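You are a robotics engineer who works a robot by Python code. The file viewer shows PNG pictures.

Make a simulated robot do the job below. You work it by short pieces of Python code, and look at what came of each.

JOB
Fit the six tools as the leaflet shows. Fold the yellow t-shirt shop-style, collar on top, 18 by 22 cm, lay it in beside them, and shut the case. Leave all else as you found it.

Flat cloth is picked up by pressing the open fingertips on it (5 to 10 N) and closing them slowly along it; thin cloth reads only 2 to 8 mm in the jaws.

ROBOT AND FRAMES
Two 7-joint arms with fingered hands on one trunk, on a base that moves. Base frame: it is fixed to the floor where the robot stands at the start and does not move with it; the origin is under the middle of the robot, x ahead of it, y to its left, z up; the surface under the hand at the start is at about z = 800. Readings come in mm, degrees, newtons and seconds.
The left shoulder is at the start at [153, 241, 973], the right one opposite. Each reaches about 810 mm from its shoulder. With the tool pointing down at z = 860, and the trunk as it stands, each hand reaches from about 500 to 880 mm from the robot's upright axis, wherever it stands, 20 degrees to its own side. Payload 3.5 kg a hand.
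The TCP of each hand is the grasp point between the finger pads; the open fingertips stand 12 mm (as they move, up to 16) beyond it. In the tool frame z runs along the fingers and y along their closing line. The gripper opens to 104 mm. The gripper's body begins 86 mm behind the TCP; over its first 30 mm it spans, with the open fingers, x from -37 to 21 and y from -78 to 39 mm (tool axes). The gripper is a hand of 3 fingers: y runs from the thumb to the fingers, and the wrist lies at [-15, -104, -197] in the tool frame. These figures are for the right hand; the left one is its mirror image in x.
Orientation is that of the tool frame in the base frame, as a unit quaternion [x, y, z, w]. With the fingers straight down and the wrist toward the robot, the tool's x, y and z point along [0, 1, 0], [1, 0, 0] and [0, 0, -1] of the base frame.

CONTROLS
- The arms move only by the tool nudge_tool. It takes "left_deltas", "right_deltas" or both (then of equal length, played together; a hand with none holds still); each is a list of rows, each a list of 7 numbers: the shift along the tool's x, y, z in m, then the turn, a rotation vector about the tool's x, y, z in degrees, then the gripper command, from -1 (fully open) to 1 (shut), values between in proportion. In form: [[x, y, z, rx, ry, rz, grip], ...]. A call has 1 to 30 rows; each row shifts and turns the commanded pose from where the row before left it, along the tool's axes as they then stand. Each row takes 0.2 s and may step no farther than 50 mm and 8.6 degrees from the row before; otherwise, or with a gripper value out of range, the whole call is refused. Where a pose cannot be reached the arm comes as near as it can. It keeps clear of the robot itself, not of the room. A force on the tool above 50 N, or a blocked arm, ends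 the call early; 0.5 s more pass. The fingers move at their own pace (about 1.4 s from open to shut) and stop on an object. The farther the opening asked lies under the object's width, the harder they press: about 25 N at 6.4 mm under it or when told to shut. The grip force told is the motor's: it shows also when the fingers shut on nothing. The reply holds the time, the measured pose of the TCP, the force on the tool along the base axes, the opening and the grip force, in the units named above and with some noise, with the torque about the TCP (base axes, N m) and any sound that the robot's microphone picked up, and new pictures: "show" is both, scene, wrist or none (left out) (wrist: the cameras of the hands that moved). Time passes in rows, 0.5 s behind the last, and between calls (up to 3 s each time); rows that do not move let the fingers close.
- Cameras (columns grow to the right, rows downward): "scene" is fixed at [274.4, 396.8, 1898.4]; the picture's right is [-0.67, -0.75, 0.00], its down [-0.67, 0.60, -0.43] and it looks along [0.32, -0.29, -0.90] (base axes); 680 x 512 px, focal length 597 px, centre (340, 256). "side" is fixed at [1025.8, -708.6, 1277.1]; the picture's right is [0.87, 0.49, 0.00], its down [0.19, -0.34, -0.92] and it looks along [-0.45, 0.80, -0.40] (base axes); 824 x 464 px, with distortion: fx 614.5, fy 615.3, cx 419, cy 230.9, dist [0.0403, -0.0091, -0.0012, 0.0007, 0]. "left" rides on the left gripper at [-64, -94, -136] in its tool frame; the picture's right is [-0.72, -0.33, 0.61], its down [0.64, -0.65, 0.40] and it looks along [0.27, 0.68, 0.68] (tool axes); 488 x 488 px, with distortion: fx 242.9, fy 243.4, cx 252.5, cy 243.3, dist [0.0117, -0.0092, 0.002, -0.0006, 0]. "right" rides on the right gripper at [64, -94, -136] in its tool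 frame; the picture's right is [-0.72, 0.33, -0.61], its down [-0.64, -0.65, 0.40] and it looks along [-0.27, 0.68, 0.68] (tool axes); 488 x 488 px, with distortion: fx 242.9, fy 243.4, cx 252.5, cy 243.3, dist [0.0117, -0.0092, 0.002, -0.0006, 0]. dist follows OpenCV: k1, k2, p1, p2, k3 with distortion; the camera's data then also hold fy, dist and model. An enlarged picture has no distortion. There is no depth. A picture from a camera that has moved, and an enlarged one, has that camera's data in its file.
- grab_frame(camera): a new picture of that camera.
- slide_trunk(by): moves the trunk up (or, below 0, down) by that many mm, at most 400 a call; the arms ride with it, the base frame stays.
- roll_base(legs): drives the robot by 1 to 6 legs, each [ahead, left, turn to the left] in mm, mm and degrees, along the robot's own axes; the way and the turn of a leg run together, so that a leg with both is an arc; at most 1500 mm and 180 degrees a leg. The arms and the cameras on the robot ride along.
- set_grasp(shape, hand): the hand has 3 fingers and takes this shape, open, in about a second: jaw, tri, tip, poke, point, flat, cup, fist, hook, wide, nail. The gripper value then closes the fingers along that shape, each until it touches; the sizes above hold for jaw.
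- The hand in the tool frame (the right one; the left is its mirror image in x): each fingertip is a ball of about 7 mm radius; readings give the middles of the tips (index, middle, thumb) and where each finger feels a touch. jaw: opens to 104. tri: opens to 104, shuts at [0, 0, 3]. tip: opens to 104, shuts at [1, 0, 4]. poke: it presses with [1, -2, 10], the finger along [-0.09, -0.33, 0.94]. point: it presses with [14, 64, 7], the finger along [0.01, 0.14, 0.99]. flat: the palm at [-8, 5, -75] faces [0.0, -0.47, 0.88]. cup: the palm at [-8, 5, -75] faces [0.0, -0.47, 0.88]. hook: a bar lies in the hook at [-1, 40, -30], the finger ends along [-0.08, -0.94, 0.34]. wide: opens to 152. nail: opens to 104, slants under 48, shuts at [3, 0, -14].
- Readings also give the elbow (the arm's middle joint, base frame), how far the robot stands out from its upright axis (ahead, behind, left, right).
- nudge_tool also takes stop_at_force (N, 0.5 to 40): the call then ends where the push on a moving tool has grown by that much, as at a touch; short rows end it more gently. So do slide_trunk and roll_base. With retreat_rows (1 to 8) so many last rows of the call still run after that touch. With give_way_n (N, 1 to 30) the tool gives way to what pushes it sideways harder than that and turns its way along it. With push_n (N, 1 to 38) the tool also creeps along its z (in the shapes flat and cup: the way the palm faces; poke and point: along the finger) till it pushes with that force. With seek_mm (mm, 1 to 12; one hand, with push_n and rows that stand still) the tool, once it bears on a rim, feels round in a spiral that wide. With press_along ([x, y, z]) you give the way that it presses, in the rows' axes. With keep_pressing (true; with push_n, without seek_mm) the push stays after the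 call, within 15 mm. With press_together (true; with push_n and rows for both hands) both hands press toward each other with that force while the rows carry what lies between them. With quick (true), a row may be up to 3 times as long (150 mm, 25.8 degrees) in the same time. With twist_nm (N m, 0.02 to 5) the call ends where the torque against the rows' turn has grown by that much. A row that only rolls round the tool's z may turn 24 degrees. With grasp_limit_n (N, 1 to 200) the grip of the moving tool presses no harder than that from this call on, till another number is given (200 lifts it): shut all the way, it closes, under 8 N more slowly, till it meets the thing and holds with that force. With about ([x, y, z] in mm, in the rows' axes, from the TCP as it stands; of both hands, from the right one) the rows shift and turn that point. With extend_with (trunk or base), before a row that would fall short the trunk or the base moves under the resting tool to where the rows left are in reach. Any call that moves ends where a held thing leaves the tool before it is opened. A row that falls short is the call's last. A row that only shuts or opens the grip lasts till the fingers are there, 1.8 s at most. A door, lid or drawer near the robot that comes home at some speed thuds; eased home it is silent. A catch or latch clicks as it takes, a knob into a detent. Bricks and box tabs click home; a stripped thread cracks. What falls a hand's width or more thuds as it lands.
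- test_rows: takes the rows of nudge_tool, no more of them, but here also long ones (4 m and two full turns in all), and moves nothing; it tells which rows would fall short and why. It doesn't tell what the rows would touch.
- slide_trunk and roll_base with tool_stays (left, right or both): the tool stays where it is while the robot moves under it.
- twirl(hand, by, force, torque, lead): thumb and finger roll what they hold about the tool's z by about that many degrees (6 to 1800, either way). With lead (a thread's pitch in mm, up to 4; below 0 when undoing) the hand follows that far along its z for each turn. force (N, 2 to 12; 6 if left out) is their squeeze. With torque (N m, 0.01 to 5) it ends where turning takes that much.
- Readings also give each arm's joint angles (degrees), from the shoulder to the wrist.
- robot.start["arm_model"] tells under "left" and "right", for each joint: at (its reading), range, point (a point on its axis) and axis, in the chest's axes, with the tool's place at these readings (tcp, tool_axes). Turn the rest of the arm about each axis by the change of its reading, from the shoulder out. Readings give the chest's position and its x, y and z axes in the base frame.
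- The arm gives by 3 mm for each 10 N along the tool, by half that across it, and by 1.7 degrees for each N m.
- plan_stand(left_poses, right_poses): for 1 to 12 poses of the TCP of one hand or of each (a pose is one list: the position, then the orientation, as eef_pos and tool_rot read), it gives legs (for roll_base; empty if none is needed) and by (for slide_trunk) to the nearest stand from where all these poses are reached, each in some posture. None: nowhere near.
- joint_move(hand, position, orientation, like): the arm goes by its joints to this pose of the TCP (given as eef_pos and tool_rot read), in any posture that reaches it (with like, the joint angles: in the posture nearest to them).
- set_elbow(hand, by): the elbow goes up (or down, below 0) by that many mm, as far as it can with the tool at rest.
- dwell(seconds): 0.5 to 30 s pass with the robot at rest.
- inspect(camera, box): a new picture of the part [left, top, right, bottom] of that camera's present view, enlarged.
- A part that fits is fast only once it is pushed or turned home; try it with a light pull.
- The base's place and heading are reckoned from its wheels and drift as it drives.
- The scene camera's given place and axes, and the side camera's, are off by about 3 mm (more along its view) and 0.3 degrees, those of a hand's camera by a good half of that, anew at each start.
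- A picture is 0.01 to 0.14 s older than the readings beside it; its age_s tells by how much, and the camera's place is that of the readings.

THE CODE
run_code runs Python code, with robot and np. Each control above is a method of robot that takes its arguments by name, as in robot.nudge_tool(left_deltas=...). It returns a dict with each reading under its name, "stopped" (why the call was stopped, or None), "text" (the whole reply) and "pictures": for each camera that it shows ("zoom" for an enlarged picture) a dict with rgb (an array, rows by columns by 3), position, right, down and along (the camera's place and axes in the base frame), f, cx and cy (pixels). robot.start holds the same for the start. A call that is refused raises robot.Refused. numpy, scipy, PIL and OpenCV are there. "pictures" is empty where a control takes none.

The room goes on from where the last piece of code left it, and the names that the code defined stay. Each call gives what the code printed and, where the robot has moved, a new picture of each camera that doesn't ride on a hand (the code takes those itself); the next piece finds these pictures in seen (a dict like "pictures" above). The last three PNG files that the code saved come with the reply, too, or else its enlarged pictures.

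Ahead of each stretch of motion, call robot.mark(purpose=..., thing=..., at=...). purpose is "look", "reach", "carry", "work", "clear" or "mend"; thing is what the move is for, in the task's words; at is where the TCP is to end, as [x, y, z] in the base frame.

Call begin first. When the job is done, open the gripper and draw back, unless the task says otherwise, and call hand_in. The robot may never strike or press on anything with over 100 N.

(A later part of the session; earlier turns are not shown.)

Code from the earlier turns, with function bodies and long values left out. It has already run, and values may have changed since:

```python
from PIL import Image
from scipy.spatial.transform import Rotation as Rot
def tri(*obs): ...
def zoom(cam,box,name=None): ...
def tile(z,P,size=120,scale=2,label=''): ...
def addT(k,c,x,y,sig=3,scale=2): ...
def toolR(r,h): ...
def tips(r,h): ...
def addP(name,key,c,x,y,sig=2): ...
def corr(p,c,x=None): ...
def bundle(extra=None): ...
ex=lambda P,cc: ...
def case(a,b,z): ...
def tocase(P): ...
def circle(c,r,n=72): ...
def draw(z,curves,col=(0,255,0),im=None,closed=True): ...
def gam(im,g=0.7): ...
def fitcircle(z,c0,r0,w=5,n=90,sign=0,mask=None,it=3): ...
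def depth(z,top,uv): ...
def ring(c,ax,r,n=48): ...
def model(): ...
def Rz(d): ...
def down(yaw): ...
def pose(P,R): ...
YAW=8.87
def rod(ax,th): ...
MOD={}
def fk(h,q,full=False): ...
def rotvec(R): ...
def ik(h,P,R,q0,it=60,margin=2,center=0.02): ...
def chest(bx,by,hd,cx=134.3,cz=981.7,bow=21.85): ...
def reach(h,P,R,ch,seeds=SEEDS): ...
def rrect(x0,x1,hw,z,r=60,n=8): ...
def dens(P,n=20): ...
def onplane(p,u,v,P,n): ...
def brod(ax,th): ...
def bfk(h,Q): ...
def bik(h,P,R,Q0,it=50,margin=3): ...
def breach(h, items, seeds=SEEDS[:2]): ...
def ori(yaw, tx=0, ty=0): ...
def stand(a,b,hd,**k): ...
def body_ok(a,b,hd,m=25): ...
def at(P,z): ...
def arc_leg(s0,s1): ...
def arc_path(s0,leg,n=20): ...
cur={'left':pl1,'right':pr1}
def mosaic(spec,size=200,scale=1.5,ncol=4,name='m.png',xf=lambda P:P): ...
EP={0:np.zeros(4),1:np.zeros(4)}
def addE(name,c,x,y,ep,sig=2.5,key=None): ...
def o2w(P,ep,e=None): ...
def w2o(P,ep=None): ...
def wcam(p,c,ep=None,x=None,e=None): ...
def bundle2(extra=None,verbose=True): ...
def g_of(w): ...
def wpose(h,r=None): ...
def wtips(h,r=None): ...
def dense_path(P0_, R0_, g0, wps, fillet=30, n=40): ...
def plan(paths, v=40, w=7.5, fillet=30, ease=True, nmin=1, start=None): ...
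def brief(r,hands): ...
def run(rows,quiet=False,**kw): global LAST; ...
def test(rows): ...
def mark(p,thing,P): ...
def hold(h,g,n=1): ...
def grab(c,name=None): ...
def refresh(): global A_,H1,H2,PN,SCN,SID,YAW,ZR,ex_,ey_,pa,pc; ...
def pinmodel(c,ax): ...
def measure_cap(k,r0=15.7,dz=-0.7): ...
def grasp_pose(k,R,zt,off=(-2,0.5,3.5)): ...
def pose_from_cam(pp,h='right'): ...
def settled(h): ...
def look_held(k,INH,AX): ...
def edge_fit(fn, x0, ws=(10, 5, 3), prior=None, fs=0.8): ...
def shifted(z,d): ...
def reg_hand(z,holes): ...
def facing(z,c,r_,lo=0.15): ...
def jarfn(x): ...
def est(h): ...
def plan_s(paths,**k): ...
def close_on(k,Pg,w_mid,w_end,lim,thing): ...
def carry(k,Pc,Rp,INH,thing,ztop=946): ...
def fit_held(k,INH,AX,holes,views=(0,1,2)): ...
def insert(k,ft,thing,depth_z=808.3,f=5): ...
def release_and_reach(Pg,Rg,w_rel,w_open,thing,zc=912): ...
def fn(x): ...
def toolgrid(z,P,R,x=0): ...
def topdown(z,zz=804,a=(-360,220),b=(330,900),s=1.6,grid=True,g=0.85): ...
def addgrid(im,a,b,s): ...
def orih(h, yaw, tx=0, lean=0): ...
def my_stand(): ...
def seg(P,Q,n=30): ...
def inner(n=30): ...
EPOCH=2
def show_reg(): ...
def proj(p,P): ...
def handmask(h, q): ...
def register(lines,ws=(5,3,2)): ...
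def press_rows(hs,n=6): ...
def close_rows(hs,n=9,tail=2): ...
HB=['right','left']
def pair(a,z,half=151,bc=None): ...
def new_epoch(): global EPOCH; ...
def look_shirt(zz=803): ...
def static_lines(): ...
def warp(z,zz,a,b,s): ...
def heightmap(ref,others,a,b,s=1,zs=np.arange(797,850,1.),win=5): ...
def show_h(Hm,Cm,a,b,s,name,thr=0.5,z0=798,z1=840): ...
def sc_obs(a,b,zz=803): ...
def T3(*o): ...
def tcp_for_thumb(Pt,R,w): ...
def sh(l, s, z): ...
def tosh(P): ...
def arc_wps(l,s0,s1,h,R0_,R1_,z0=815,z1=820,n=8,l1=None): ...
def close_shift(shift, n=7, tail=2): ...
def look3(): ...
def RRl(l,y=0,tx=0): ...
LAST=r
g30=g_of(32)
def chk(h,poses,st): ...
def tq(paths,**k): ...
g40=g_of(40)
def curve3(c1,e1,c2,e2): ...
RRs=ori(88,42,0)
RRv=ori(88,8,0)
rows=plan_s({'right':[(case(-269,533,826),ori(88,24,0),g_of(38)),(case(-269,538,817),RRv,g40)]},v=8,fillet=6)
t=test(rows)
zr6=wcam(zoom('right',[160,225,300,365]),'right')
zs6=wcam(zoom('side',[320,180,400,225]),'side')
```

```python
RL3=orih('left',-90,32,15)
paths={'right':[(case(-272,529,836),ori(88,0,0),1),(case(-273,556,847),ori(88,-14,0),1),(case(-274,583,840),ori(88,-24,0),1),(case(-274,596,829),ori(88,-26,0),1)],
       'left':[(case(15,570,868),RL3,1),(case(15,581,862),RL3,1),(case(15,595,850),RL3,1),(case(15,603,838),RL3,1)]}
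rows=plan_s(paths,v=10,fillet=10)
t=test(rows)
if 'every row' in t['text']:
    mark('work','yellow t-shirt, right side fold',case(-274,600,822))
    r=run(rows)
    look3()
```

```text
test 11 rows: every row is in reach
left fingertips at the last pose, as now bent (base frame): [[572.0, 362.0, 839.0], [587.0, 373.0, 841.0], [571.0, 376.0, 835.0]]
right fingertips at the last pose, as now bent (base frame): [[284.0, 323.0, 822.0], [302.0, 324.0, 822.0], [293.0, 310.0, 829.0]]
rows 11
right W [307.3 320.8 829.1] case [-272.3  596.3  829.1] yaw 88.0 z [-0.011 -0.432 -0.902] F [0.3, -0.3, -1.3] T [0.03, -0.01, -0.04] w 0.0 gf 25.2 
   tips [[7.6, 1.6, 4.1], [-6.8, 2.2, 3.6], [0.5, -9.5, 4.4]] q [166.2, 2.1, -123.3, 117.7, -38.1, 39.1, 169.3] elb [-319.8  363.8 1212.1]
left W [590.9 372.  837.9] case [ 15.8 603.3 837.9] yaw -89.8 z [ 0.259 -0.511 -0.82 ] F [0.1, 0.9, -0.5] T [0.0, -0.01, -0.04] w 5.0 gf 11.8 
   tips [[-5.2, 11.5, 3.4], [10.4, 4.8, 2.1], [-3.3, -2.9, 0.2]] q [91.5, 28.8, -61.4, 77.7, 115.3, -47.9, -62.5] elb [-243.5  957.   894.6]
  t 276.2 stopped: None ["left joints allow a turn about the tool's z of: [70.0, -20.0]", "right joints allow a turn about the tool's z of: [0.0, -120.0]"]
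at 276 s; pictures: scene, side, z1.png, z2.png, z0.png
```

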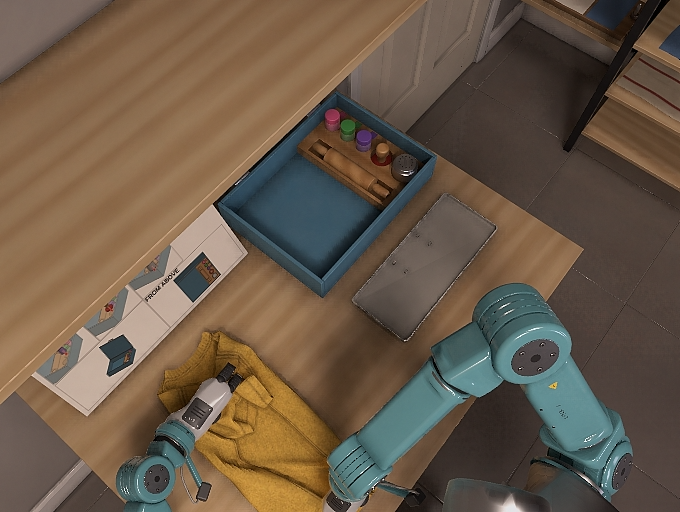

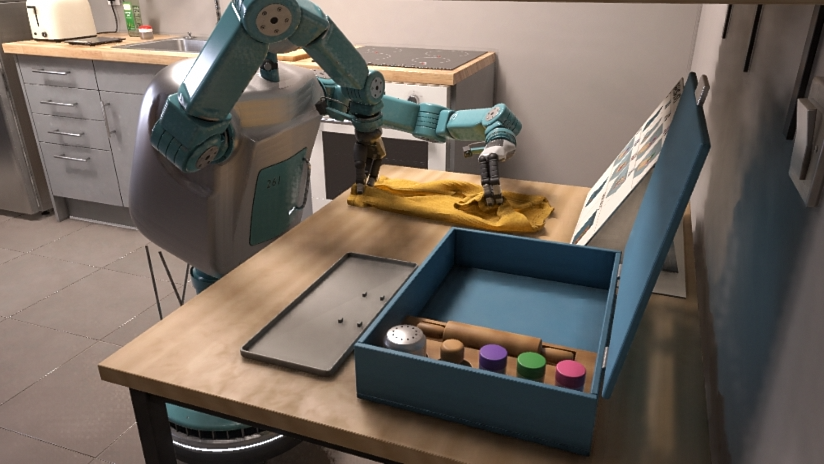

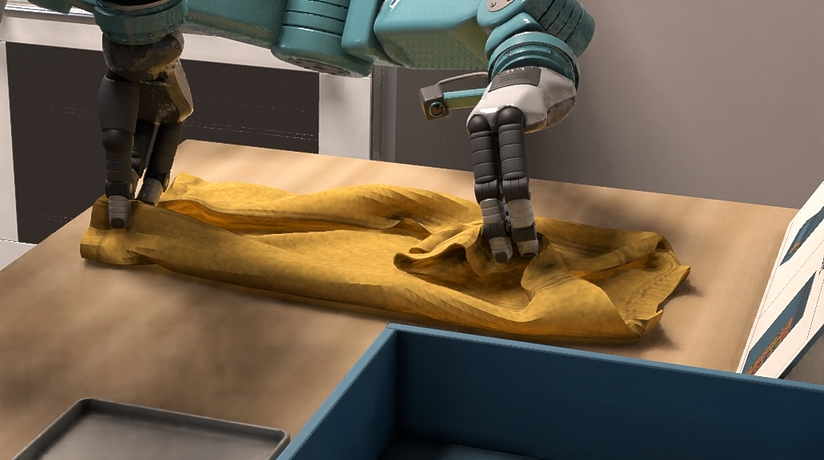

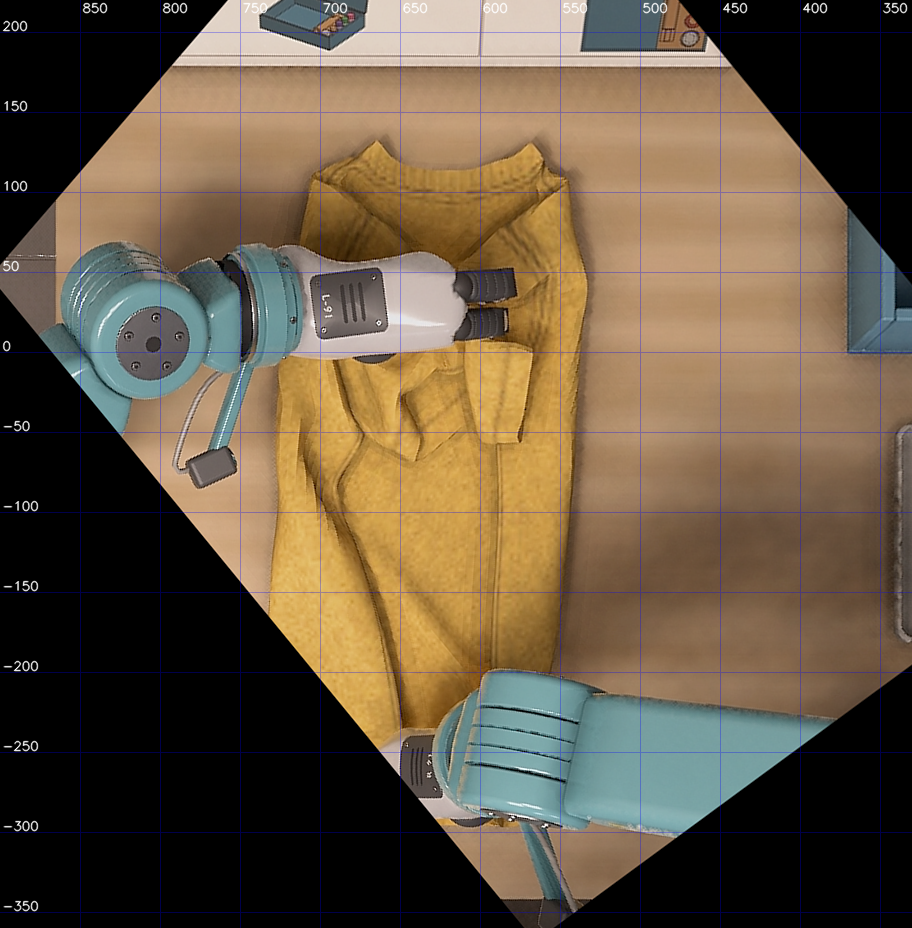

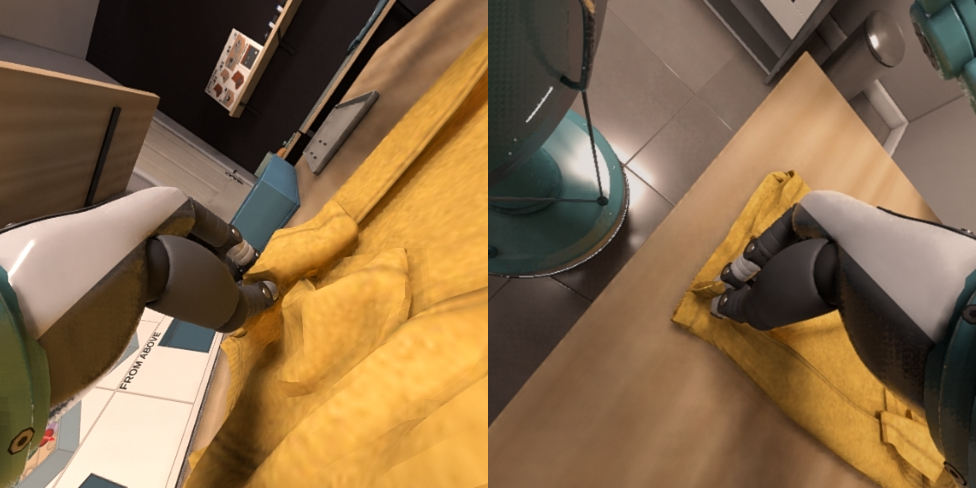

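```python
zr6=wcam(zoom('right',[160,225,310,375]),'right')
Image.fromarray(gam(zr6['rgb'],0.7)).resize((800,800),Image.BICUBIC).save('z0.png')
zs6=wcam(zoom('side',[335,175,435,231]),'side')
Image.fromarray(gam(zs6['rgb'],0.7)).save('z1.png')
Image.fromarray(topdown(wcam(cur['right'],'right'),806,a=(-330,-30),b=(500,800),s=2.8)).save('z2.png')
```

```text
at 276 s; pictures: z0.png, z1.png, z2.png
```

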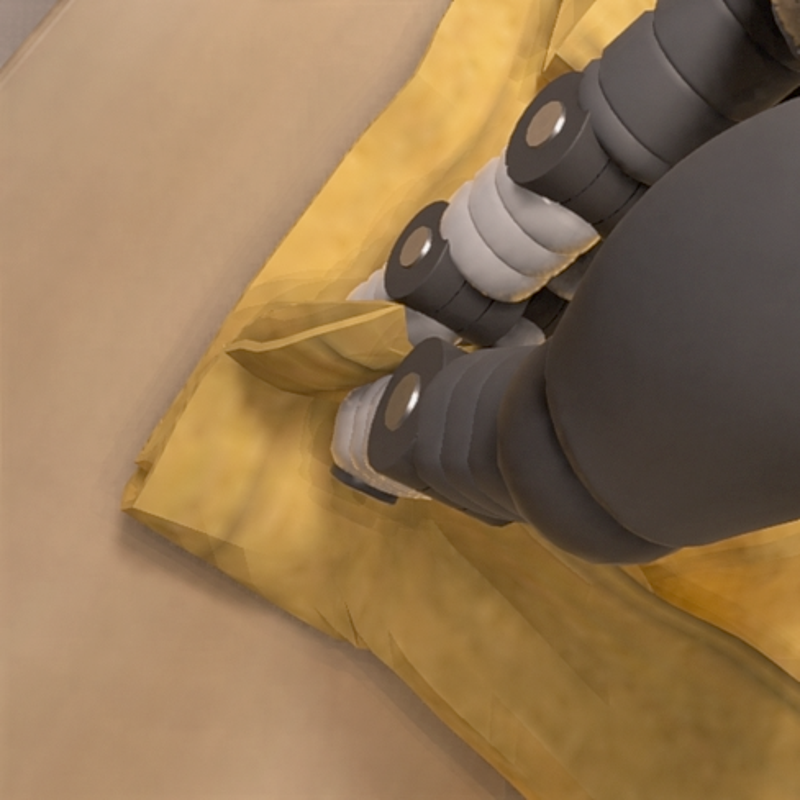

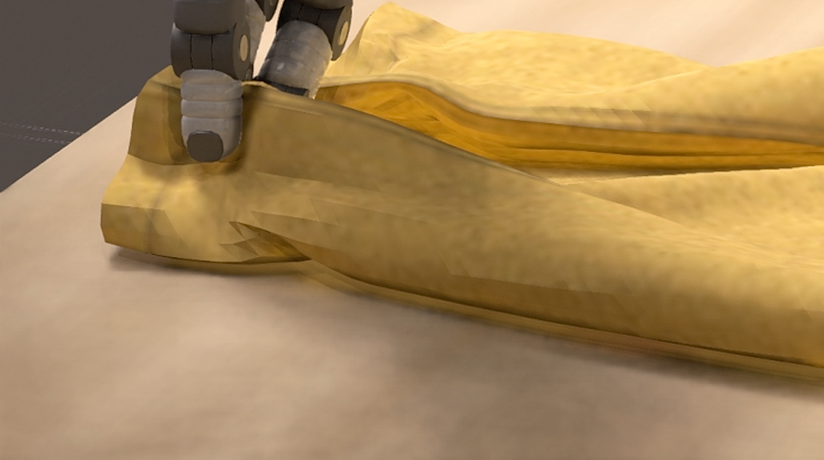

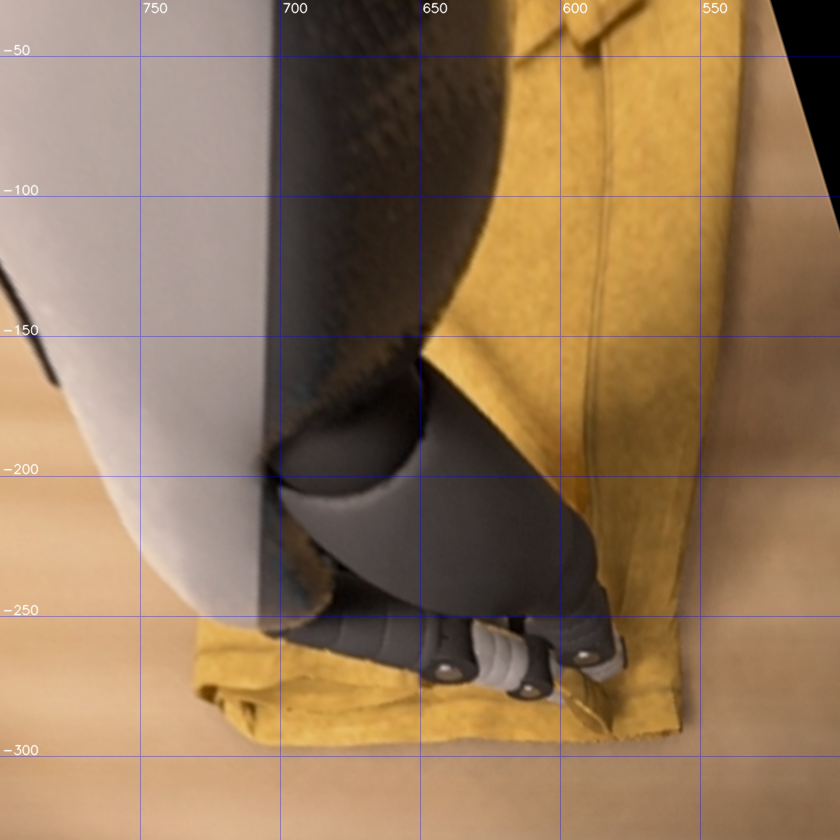

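```python
RR4=ori(88,-26,0)
rows=plan_s({'right':[(case(-274,606,821),RR4,1)],'left':[(case(15,605,832),RL3,1)]},v=7)
r=run(rows,quiet=True)
n=4
mark('clear','yellow t-shirt',case(-250,560,900))
rows={'right_deltas':[[0,-0.002/n,-0.004/n,0,0,0,float(g)] for g in np.linspace(1,g_of(20),n+1)[1:]],
      'left_deltas':[[0,0.006/n,-0.003/n,0,0,0,float(g)] for g in np.linspace(1,g_of(26),n+1)[1:]]}
r=run(rows,quiet=True)
paths={'right':[(case(-274,619,850),RR4,g_of(22)),(case(-255,560,895),ori(85,-8,0),g_of(36)),(case(-215,455,905),ori(80,12,0),g_of(50))],
       'left':[(case(10,620,862),RL3,g_of(28)),(case(-40,720,905),orih('left',-88,22,10),g_of(38)),(case(-150,810,915),orih('left',-82,12,3),g_of(50))]}
rows=plan_s(paths,v=30,fillet=30)
t=test(rows)
if 'every row' in t['text']:
    r=run(rows)
    look3()
```

```text
test 11 rows: every row is in reach
left fingertips at the last pose, as now bent (base frame): [[380.0, 532.0, 914.0], [396.0, 537.0, 915.0], [374.0, 572.0, 906.0]]
right fingertips at the last pose, as now bent (base frame): [[365.0, 210.0, 905.0], [382.0, 209.0, 905.0], [370.0, 175.0, 898.0]]
rows 11
right W [384.4 190.5 904.7] case [-216.1  455.7  904.7] yaw 80.0 z [ 0.036  0.2   -0.979] F [-0.1, -0.7, 0.2] T [-0.04, 0.02, 0.03] w 48.9 gf 0.1 
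   tips [[6.7, 32.3, 4.6], [-10.2, 32.2, 3.9], [0.0, -31.7, 3.0]] q [152.5, 66.4, -114.4, 128.8, -47.6, 46.4, 150.2] elb [-388.9   86.8 1060.9]
left W [397.2 550.4 914.4] case [-148.2  809.3  914.4] yaw -82.5 z [ 0.083 -0.202 -0.976] F [-0.2, -0.2, 0.7] T [0.02, 0.02, -0.01] w 48.6 gf 0.1 
   tips [[-5.7, 32.0, 4.0], [11.0, 31.6, 4.2], [0.7, -31.8, 3.1]] q [103.4, 68.2, -58.5, 110.4, 123.7, -72.5, -39.0] elb [-370.3 1105.7  971.3]
  t 281.7 stopped: None ["left joints allow a turn about the tool's z of: [150.0, -220.0]", "right joints allow a turn about the tool's z of: [10.0, -260.0]"]
at 282 s; pictures: scene, side, z1.png, z2.png, z0.png
```

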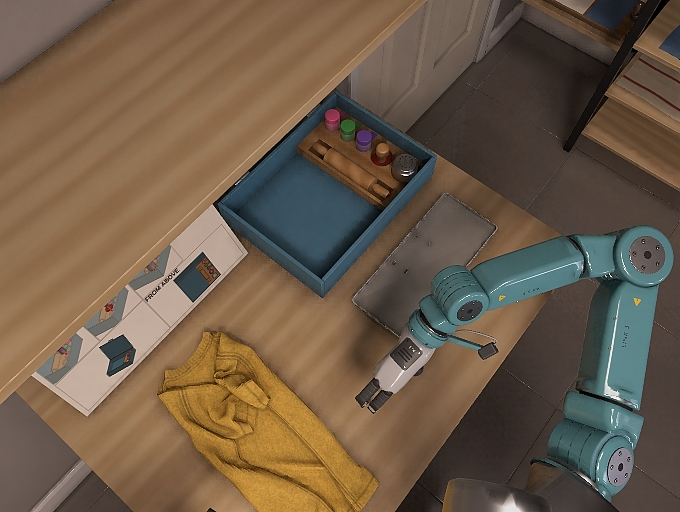

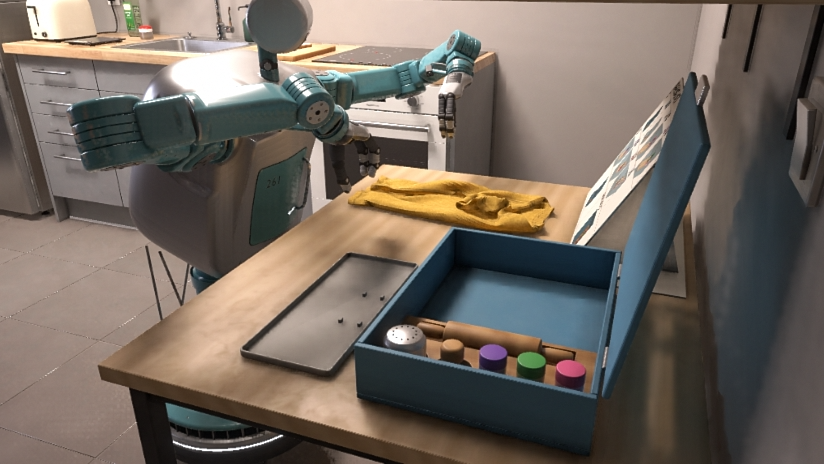

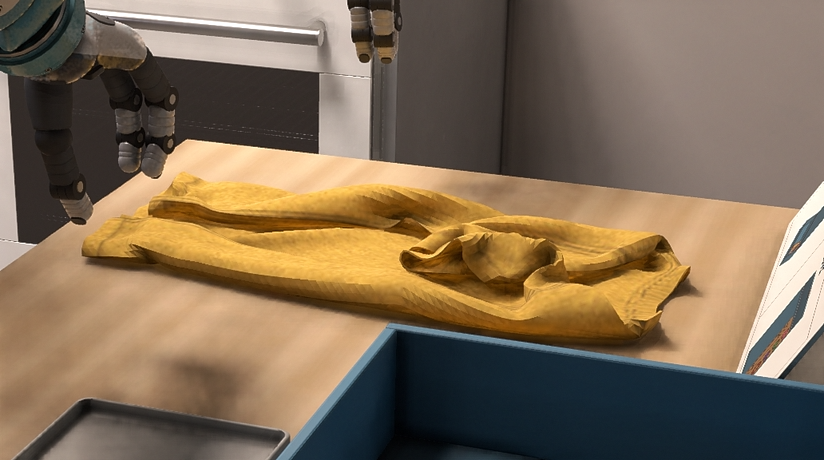

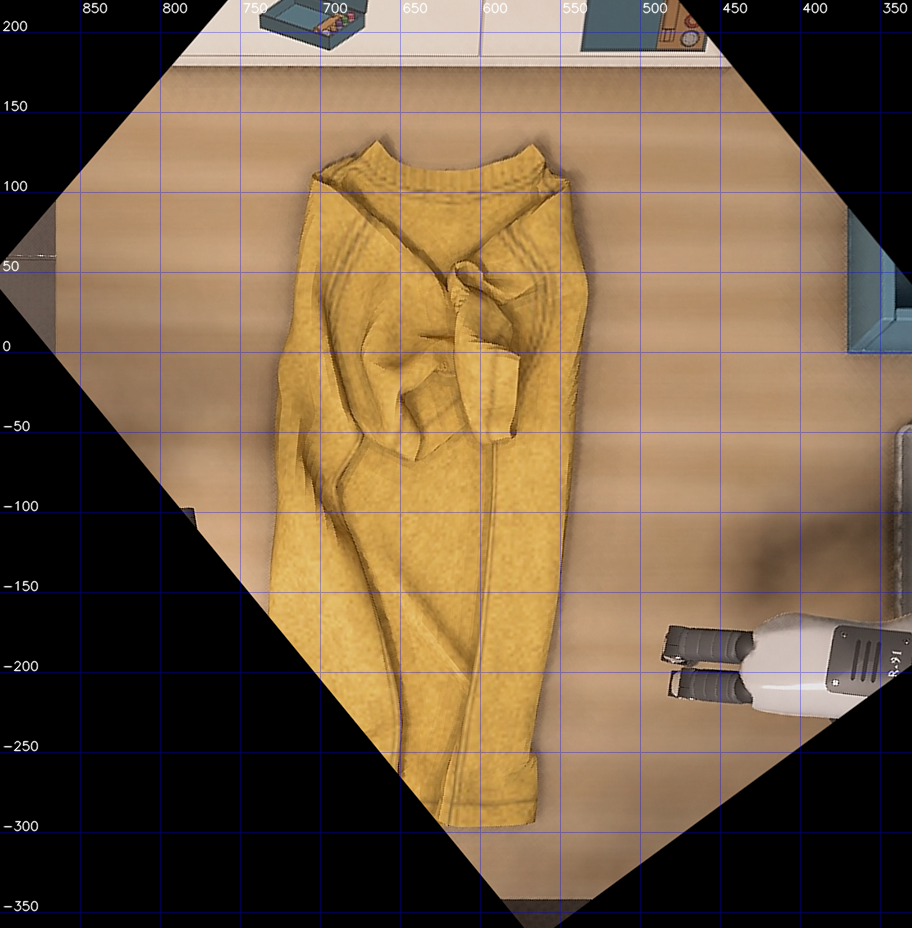

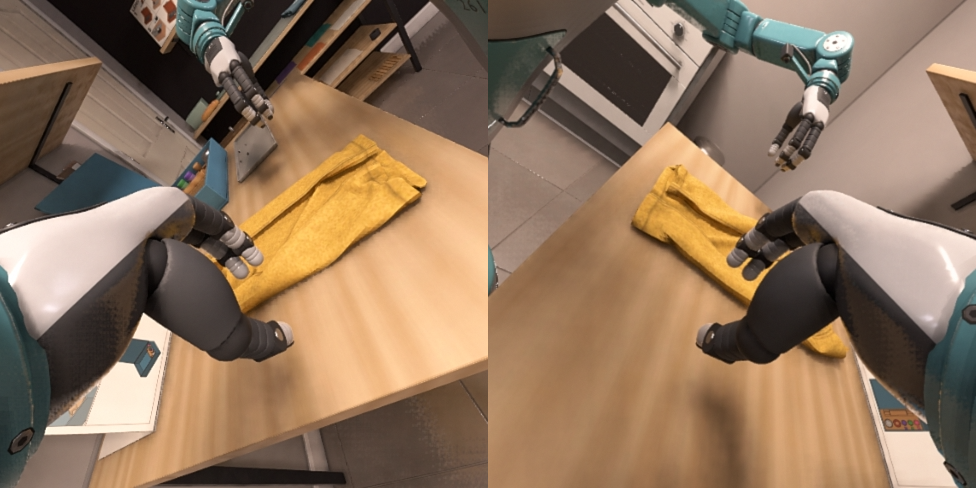

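```python
p0=wcam(robot.start['pictures']['scene'],'scene')
Image.fromarray(topdown(p0,804)).save('z2.png')
zl5=wcam(zoom('left',[230,110,450,330]),'left'); zr5=wcam(zoom('right',[120,140,380,400]),'right')
A=topdown(zl5,808,a=(-330,0),b=(500,780),s=2.4); B=topdown(zr5,808,a=(-330,0),b=(500,780),s=2.4)
Image.fromarray(np.hstack([A,B])).save('z0.png')
zs=wcam(zoom('side',[440,185,565,255],'z1.png'),'side')
```

```text
at 282 s; pictures: z2.png, z0.png, z1.png
```

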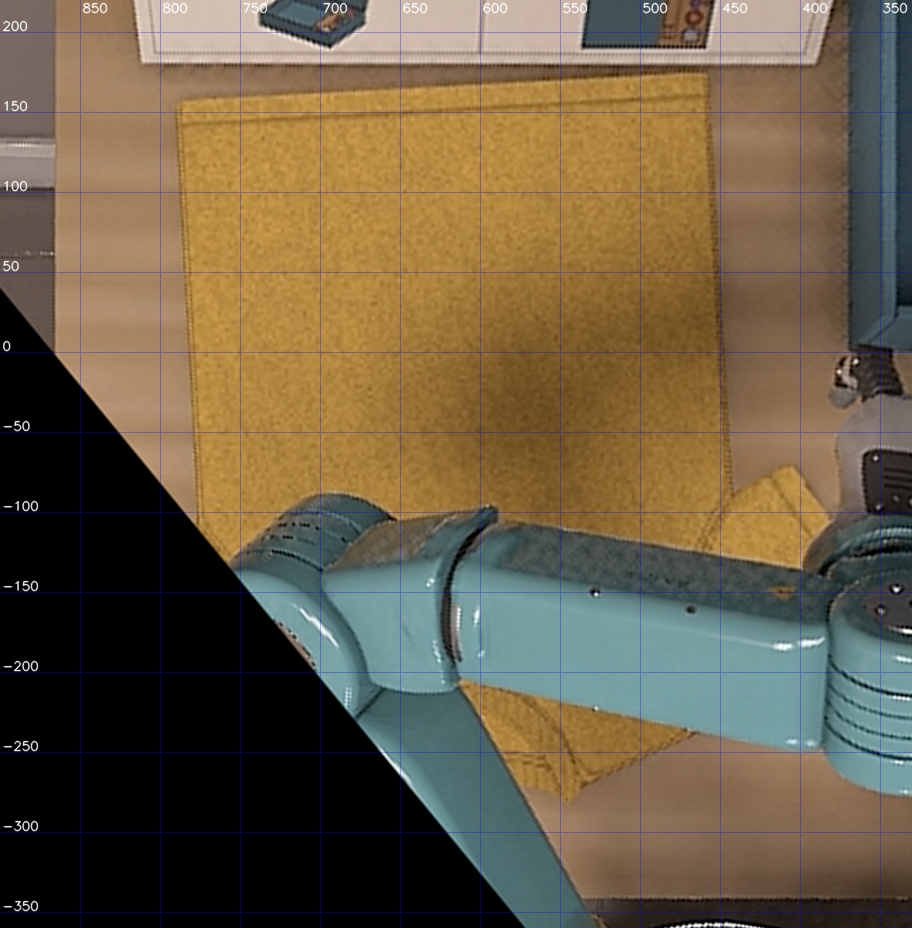

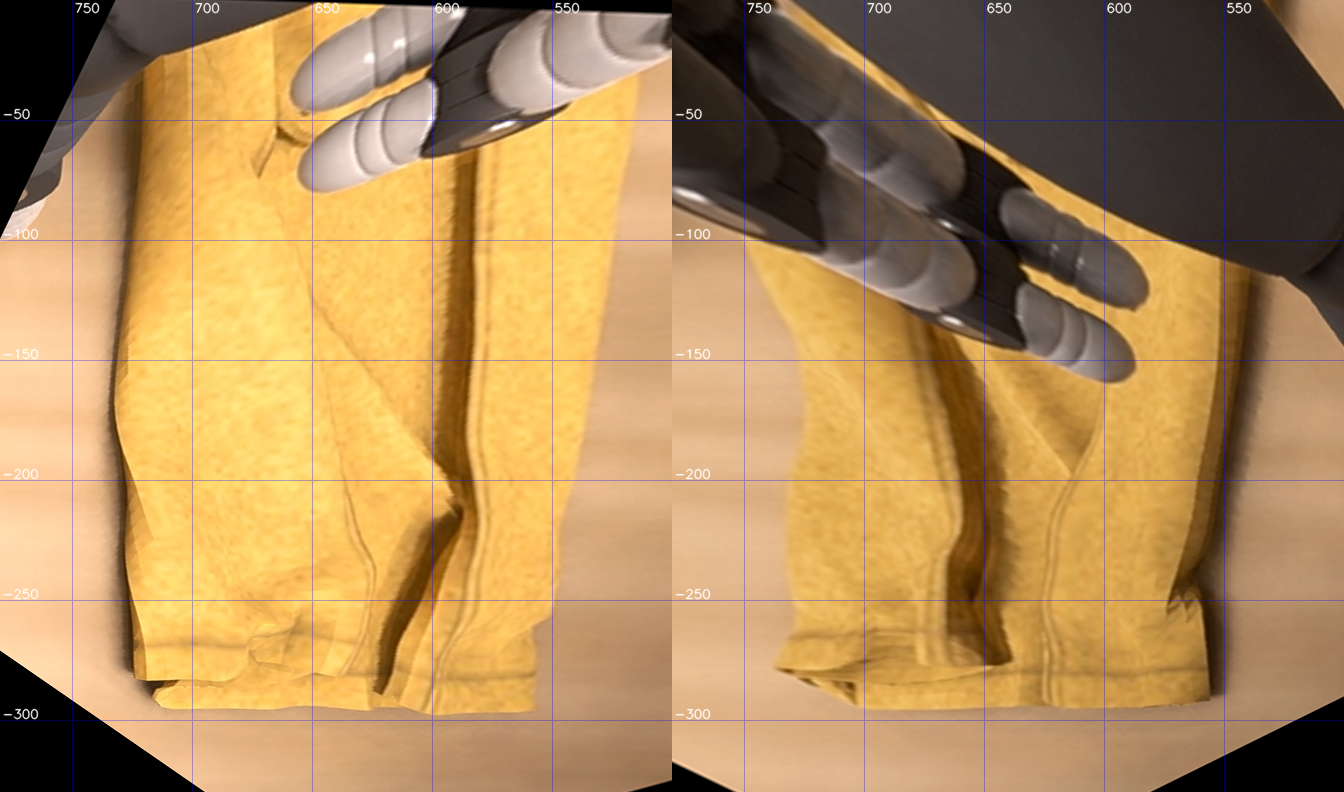

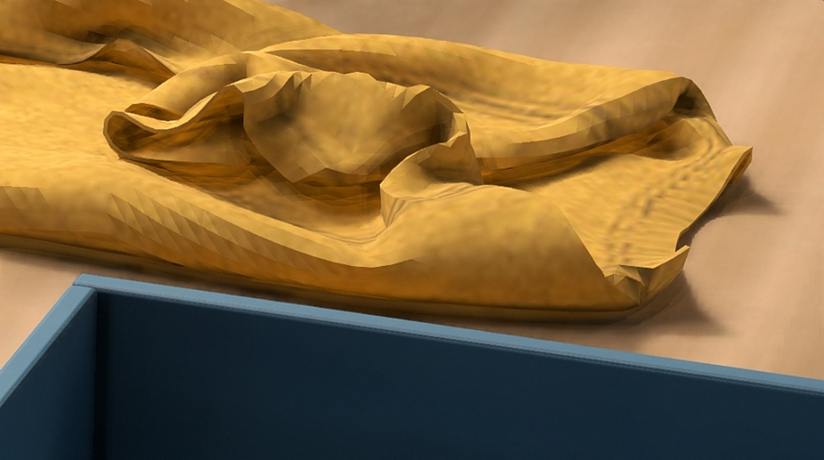

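```python
zc=wcam(zoom('scene',[148,318,262,404]),'scene')
Image.fromarray(gam(zc['rgb'],0.8)).resize((1020,768),Image.BICUBIC).save('z0.png')
zs7=wcam(zoom('side',[495,188,565,240]),'side'); print(zs7['rgb'].shape)
Image.fromarray(gam(zs7['rgb'],0.8)).save('z1.png')
zr7=wcam(zoom('right',[290,290,390,390]),'right')
Image.fromarray(gam(zr7['rgb'],0.8)).resize((700,700),Image.BICUBIC).save('z2.png')
```

```text
(460, 824, 3)
at 282 s; pictures: z0.png, z1.png, z2.png
```

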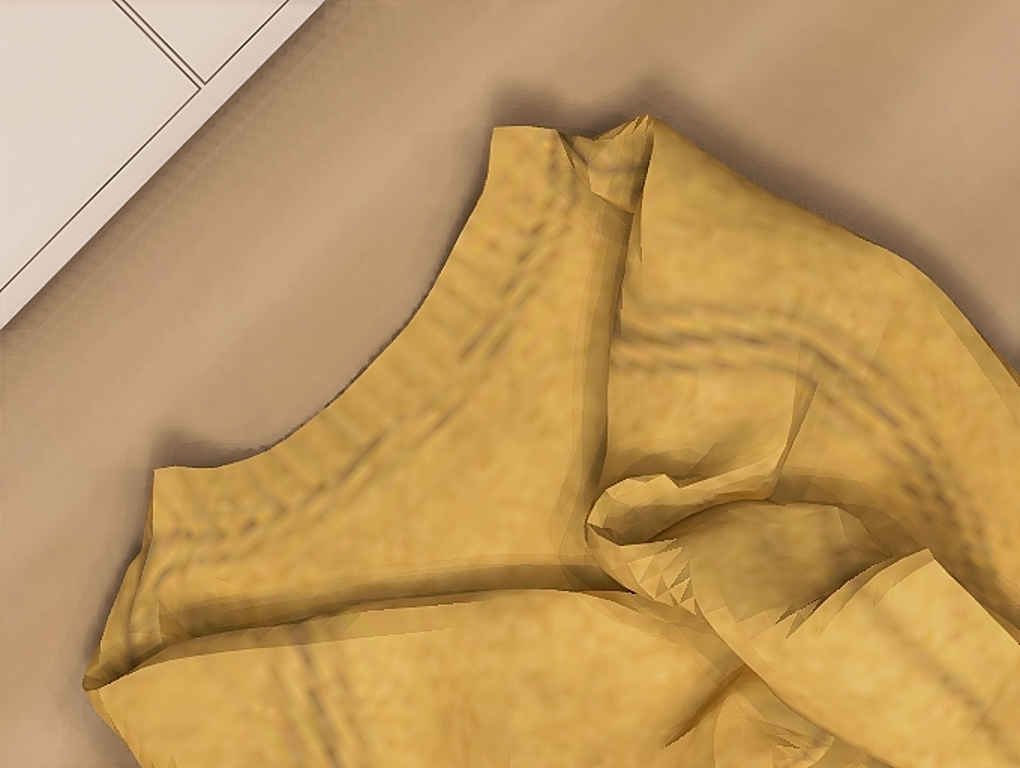

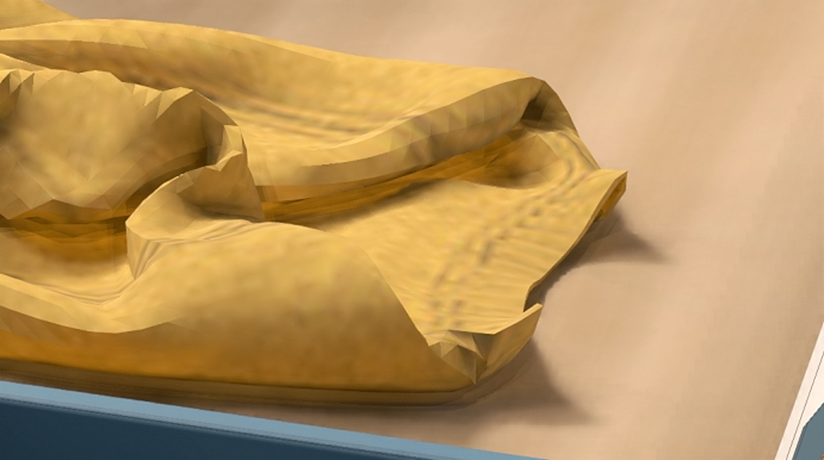

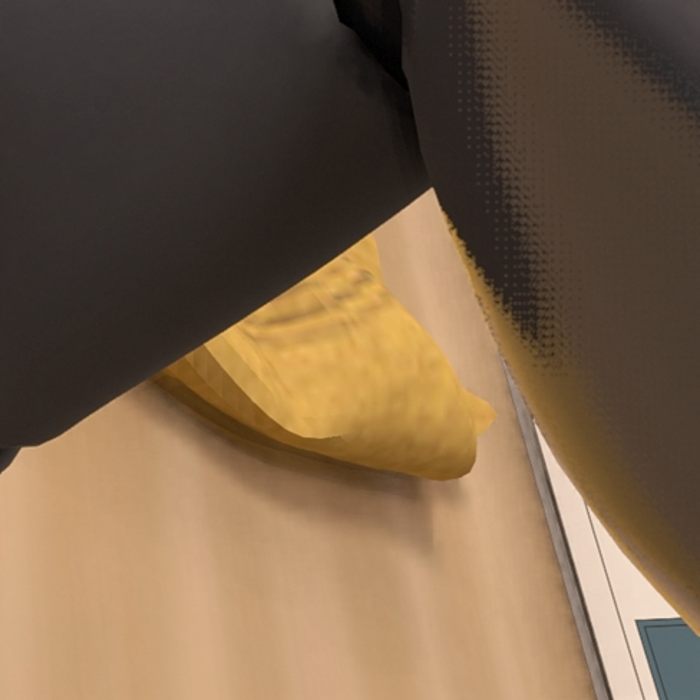

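```python
k=1/1.5
for nm,a_,b_ in [('tipL',(153,468),(626,171)),('tipR',(494,127),(541,304)),('shL',(85,685),(535,78)),('shR',(648,115),(474,378)),('neck',(345,395),(530,288)),('bunch',(930,550),(None,None)),('b2',(640,475),(240,128))]:
    if b_[0] is None: continue
    print(nm,T3((zc,a_[0]*k,a_[1]*k),(zs7,*b_)))
```

```text
tipL (array([126.9, 664.7, 816.9]), [0.9, 0.9])
tipR (array([123.3, 568.9, 820.7]), [0.7, 0.7])
shL (array([100.5, 703.5, 823.6]), [2.9, 2.9])
shR (array([109.2, 546.1, 809.1]), [4.0, 4.0])
neck (array([113.1, 628. , 800.1]), [1.5, 1.5])
b2 (array([ 45.3, 604.6, 837.4]), [2.3, 2.3])
at 282 s; pictures: none, as the robot has not moved
```

```python
def oris(h,yaw,tx,lin):
    # yaw ~0 grips; lin: fingers point inboard by that much (the hand leans outboard)
    return ori(yaw,tx,-lin if h=='right' else lin)
RH={h:oris(h,0,-10,14) for h in HB}
for h in HB: print(h,(Rz(-YAW)@RH[h]).round(2).T)
g36=g_of(36)
paths={'right':[(case(-60,500,915),oris('right',40,5,8),g40),(case(90,560,880),RH['right'],g36),(case(102,563,850),RH['right'],g36)],
       'left':[(case(-30,760,915),oris('left',-40,5,8),g40),(case(90,695,880),RH['left'],g36),(case(102,692,850),RH['left'],g36)]}
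rows=plan_s(paths,v=36,fillet=35)
t=test(rows)
tq({h:paths[h]+[(case(102,b,814),RH[h],g36),(case(-100,b+9,975),oris(h,0,12,14),1)] for h,b in [('right',563),('left',692)]})
```

```text
right [[-0.    0.97  0.24]
 [ 0.98  0.04 -0.17]
 [-0.17  0.24 -0.96]]
left [[-0.    0.97 -0.24]
 [ 0.98 -0.04 -0.17]
 [-0.17 -0.24 -0.96]]
test 14 rows: right hand would fall short: row 8, 9, 10, 11, 12 (row 8: joint 1, 3, 7 at its end (1 is at the shoulder); short by 27.0 mm and 8.0 degrees; another posture of the arm reaches the last pose; with extend_with the robot looks for a place from which the rows are in reach)
left fingertips at the last pose, as now bent (base frame): [[678.0, 475.0, 842.0], [675.0, 492.0, 838.0], [614.0, 474.0, 852.0]]
right fingertips at the last pose, as now bent (base frame): [[696.0, 362.0, 844.0], [698.0, 345.0, 840.0], [635.0, 342.0, 854.0]]
7 right hand would fall short: row 3, 4, 5, 6, 7 (row 3: joint 1, 3, 7 at its end (1 is at the shoulder); short by 79.0 mm and 20.0 degrees; another posture of the arm reaches the last pose; with extend_with the robot looks for a place from which the rows are in reach)
at 282 s; pictures: scene, side
```

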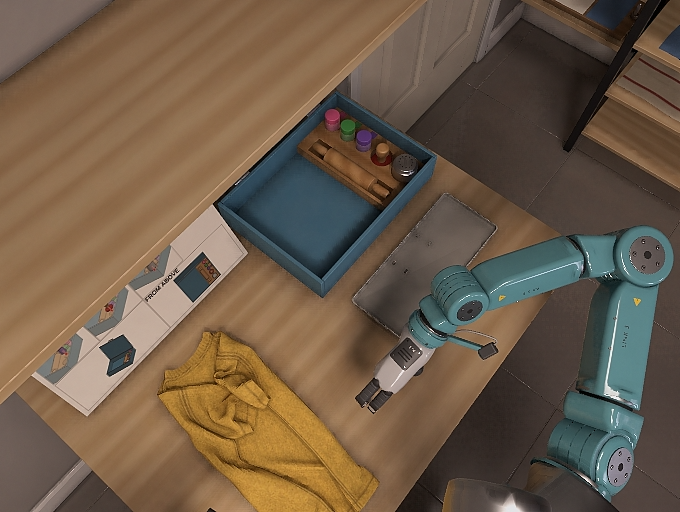

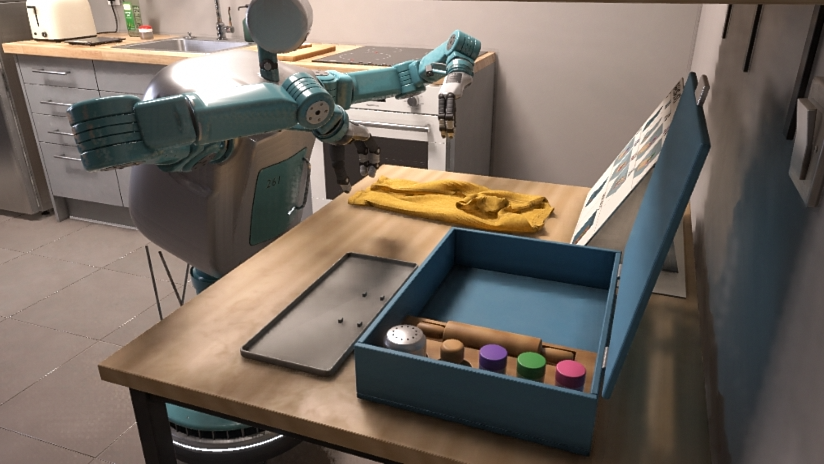

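```python
st=stand(*my_stand())
print(MOD['right']['rng'])
def jpath(h,q0,q1,st,n=11):
    Q=np.linspace(q0,q1,n); p,r,axs,ps=bfk(h,Q)
    Pw=p@st[1].T+st[0]; Rw=st[1]@r; E=ps@st[1].T+st[0]
    return Pw,Rw,E
q0=np.array(LAST['right_joint angles'])
for P,R in [(case(-20,520,950),oris('right',10,0,14)),(case(60,550,920),oris('right',0,-5,14))]:
    for seed in [[120,40,-80,90,100,-60,30],[140,50,-100,90,110,-50,10]]:
        Q,E,PS=breach('right',[(P,R,st)],[seed]); print('target',tocase(P),Q.round(0),E.round(1),'elb',tocase(PS[0,3]))
        Pw,Rw,Eb=jpath('right',q0,Q[0],st)
        print(np.array([tocase(p) for p in Pw]).round(0).T)
        print('cam z',np.array([(p+r@[64,-94,-136])[2] for p,r in zip(Pw,Rw)]).round(0))
```

```text
[[ -66.  170.]
 [ -23.  147.]
 [-147.  147.]
 [   2.  144.]
 [-164.  164.]
 [-115.  115.]
 [-172.  172.]]
target [-20. 520. 950.] [[133.  33. -88.  93.  86. -70.  59.]] [0.] elb [-260.4  212.8 1070.4]
[[-218. -198. -167. -126.  -79.  -32.    8.   34.   39.   20.  -20.]
 [ 455.  502.  535.  553.  557.  550.  538.  525.  518.  516.  520.]
 [ 902.  952. 1005. 1053. 1088. 1104. 1097. 1071. 1031.  987.  950.]]
cam z [1016. 1033. 1052. 1072. 1092. 1108. 1118. 1120. 1115. 1105. 1097.]
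target [-20. 520. 950.] [[ 148.   31. -110.   93.   99.  -56.   58.]] [0.] elb [-285.6  221.  1127.5]
[[-218. -203. -176. -137.  -91.  -45.   -6.   20.   27.   14.  -20.]
 [ 455.  498.  530.  550.  556.  553.  544.  532.  523.  518.  520.]
 [ 902.  946.  992. 1033. 1062. 1075. 1070. 1048. 1016.  980.  950.]]
cam z [1016. 1033. 1051. 1069. 1086. 1100. 1109. 1111. 1108. 1102. 1097.]
target [ 60. 550. 920.] [[129.  16. -91.  65.  86. -70.  55.]] [0.] elb [-225.8  296.8 1060. ]
[[-218. -181. -133.  -76.  -15.   43.   90.  120.  125.  104.   60.]
 [ 455.  501.  535.  553.  556.  547.  534.  523.  520.  530.  550.]
 [ 902.  953. 1007. 1056. 1090. 1104. 1094. 1062. 1014.  963.  920.]]
cam z [1016. 1035. 1055. 1075. 1095. 1110. 1117. 1115. 1104. 1089. 1075.]
target [ 60. 550. 920.] [[ 139.   14. -111.   65.  104.  -59.   54.]] [0.] elb [-240.3  305.1 1101.8]
[[-218. -187. -140.  -83.  -22.   36.   83.  111.  116.   98.   60.]
 [ 455.  499.  532.  550.  554.  548.  536.  525.  522.  530.  550.]
 [ 902.  947.  993. 1033. 1058. 1066. 1055. 1027.  990.  951.  920.]]
cam z [1016. 1034. 1052. 1069. 1085. 1096. 1100. 1098. 1091. 1082. 1075.]
at 282 s; pictures: none, as the robot has not moved
```

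```python
def jmove(h,P,R,like):
    global LAST
    q=Rot.from_matrix(Rz(-EP[EPOCH][3])@R).as_quat()
    r=robot.joint_move(hand=h,position=[float(x) for x in w2o(P)],orientation=[float(x) for x in q],like=[float(x) for x in like]); LAST=r; brief(r,[h]); return r
mark('reach','yellow t-shirt, shoulders',case(102,563,814))
r=jmove('right',case(-10,525,945),oris('right',8,0,14),[146,30,-108,90,99,-57,58])
paths={'right':[(case(50,548,915),oris('right',4,-5,14),g40),(case(95,561,878),RH['right'],g36),(case(102,563,850),RH['right'],g36)],
       'left':[(case(-30,760,915),oris('left',-40,5,8),g40),(case(90,695,880),RH['left'],g36),(case(102,692,850),RH['left'],g36)]}
rows=plan_s(paths,v=36,fillet=35)
t=test(rows)
if 'every row' in t['text']:
    r=run(rows)
    zl8=wcam(zoom('left',[150,170,370,390]),'left'); zr8=wcam(zoom('right',[130,170,350,390]),'right')
    Image.fromarray(np.hstack([zl8['rgb'],zr8['rgb']])).save('z0.png')
    A=topdown(zl8,815,a=(30,170),b=(620,760),s=4.5); B=topdown(zr8,815,a=(30,170),b=(500,640),s=4.5)
    Image.fromarray(np.hstack([A,B])).save('z1.png')
    zs=wcam(zoom('side',[440,140,600,255],'z2.png'),'side')
```

```text
right W [578.2 289.1 943.3] case [ -9.4 523.3 943.3] yaw 8.1 z [-0.033  0.24  -0.97 ] F [0.3, 0.9, 0.5] T [0.02, -0.01, 0.03] w 48.8 gf 0.1 
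   tips [[6.0, 32.6, 4.4], [-10.2, 32.2, 3.9], [0.0, -31.7, 3.0]] q [144.3, 30.4, -105.6, 92.6, 94.2, -58.5, 61.5] elb [-275.   226.1 1116.6]
  t 285.2 stopped: None []
test 14 rows: every row is in reach
left fingertips at the last pose, as now bent (base frame): [[677.0, 474.0, 842.0], [675.0, 490.0, 838.0], [614.0, 473.0, 852.0]]
right fingertips at the last pose, as now bent (base frame): [[696.0, 362.0, 842.0], [698.0, 346.0, 838.0], [635.0, 344.0, 853.0]]
rows 14
right W [681.6 345.9 850. ] case [101.5 563.6 850. ] yaw 2.0 z [-0.171  0.237 -0.956] F [0.4, 0.1, 0.1] T [-0.06, -0.01, -0.01] w 35.9 gf 0.1 
   tips [[6.7, 24.4, 4.6], [-10.4, 25.4, 4.4], [-0.1, -26.1, 3.5]] q [124.6, 3.9, -103.8, 40.5, 102.3, -61.9, 40.1] elb [-210.4  362.8 1036.5]
left W [661.8 472.5 851.4] case [101.4 691.7 851.4] yaw -2.1 z [-0.171 -0.239 -0.956] F [-0.4, 0.2, 0.2] T [0.02, 0.0, 0.01] w 37.2 gf 0.1 
   tips [[-6.6, 24.9, 4.5], [10.9, 26.2, 3.7], [0.3, -25.5, 3.4]] q [115.9, 16.0, -80.4, 50.4, 81.1, -71.1, 38.6] elb [-209.6  889.5 1002.7]
  t 288.5 stopped: None ["left joints allow a turn about the tool's z of: [40.0, -40.0]", "right joints allow a turn about the tool's z of: [20.0, -40.0]"]
at 289 s; pictures: scene, side, z0.png, z1.png, z2.png
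```

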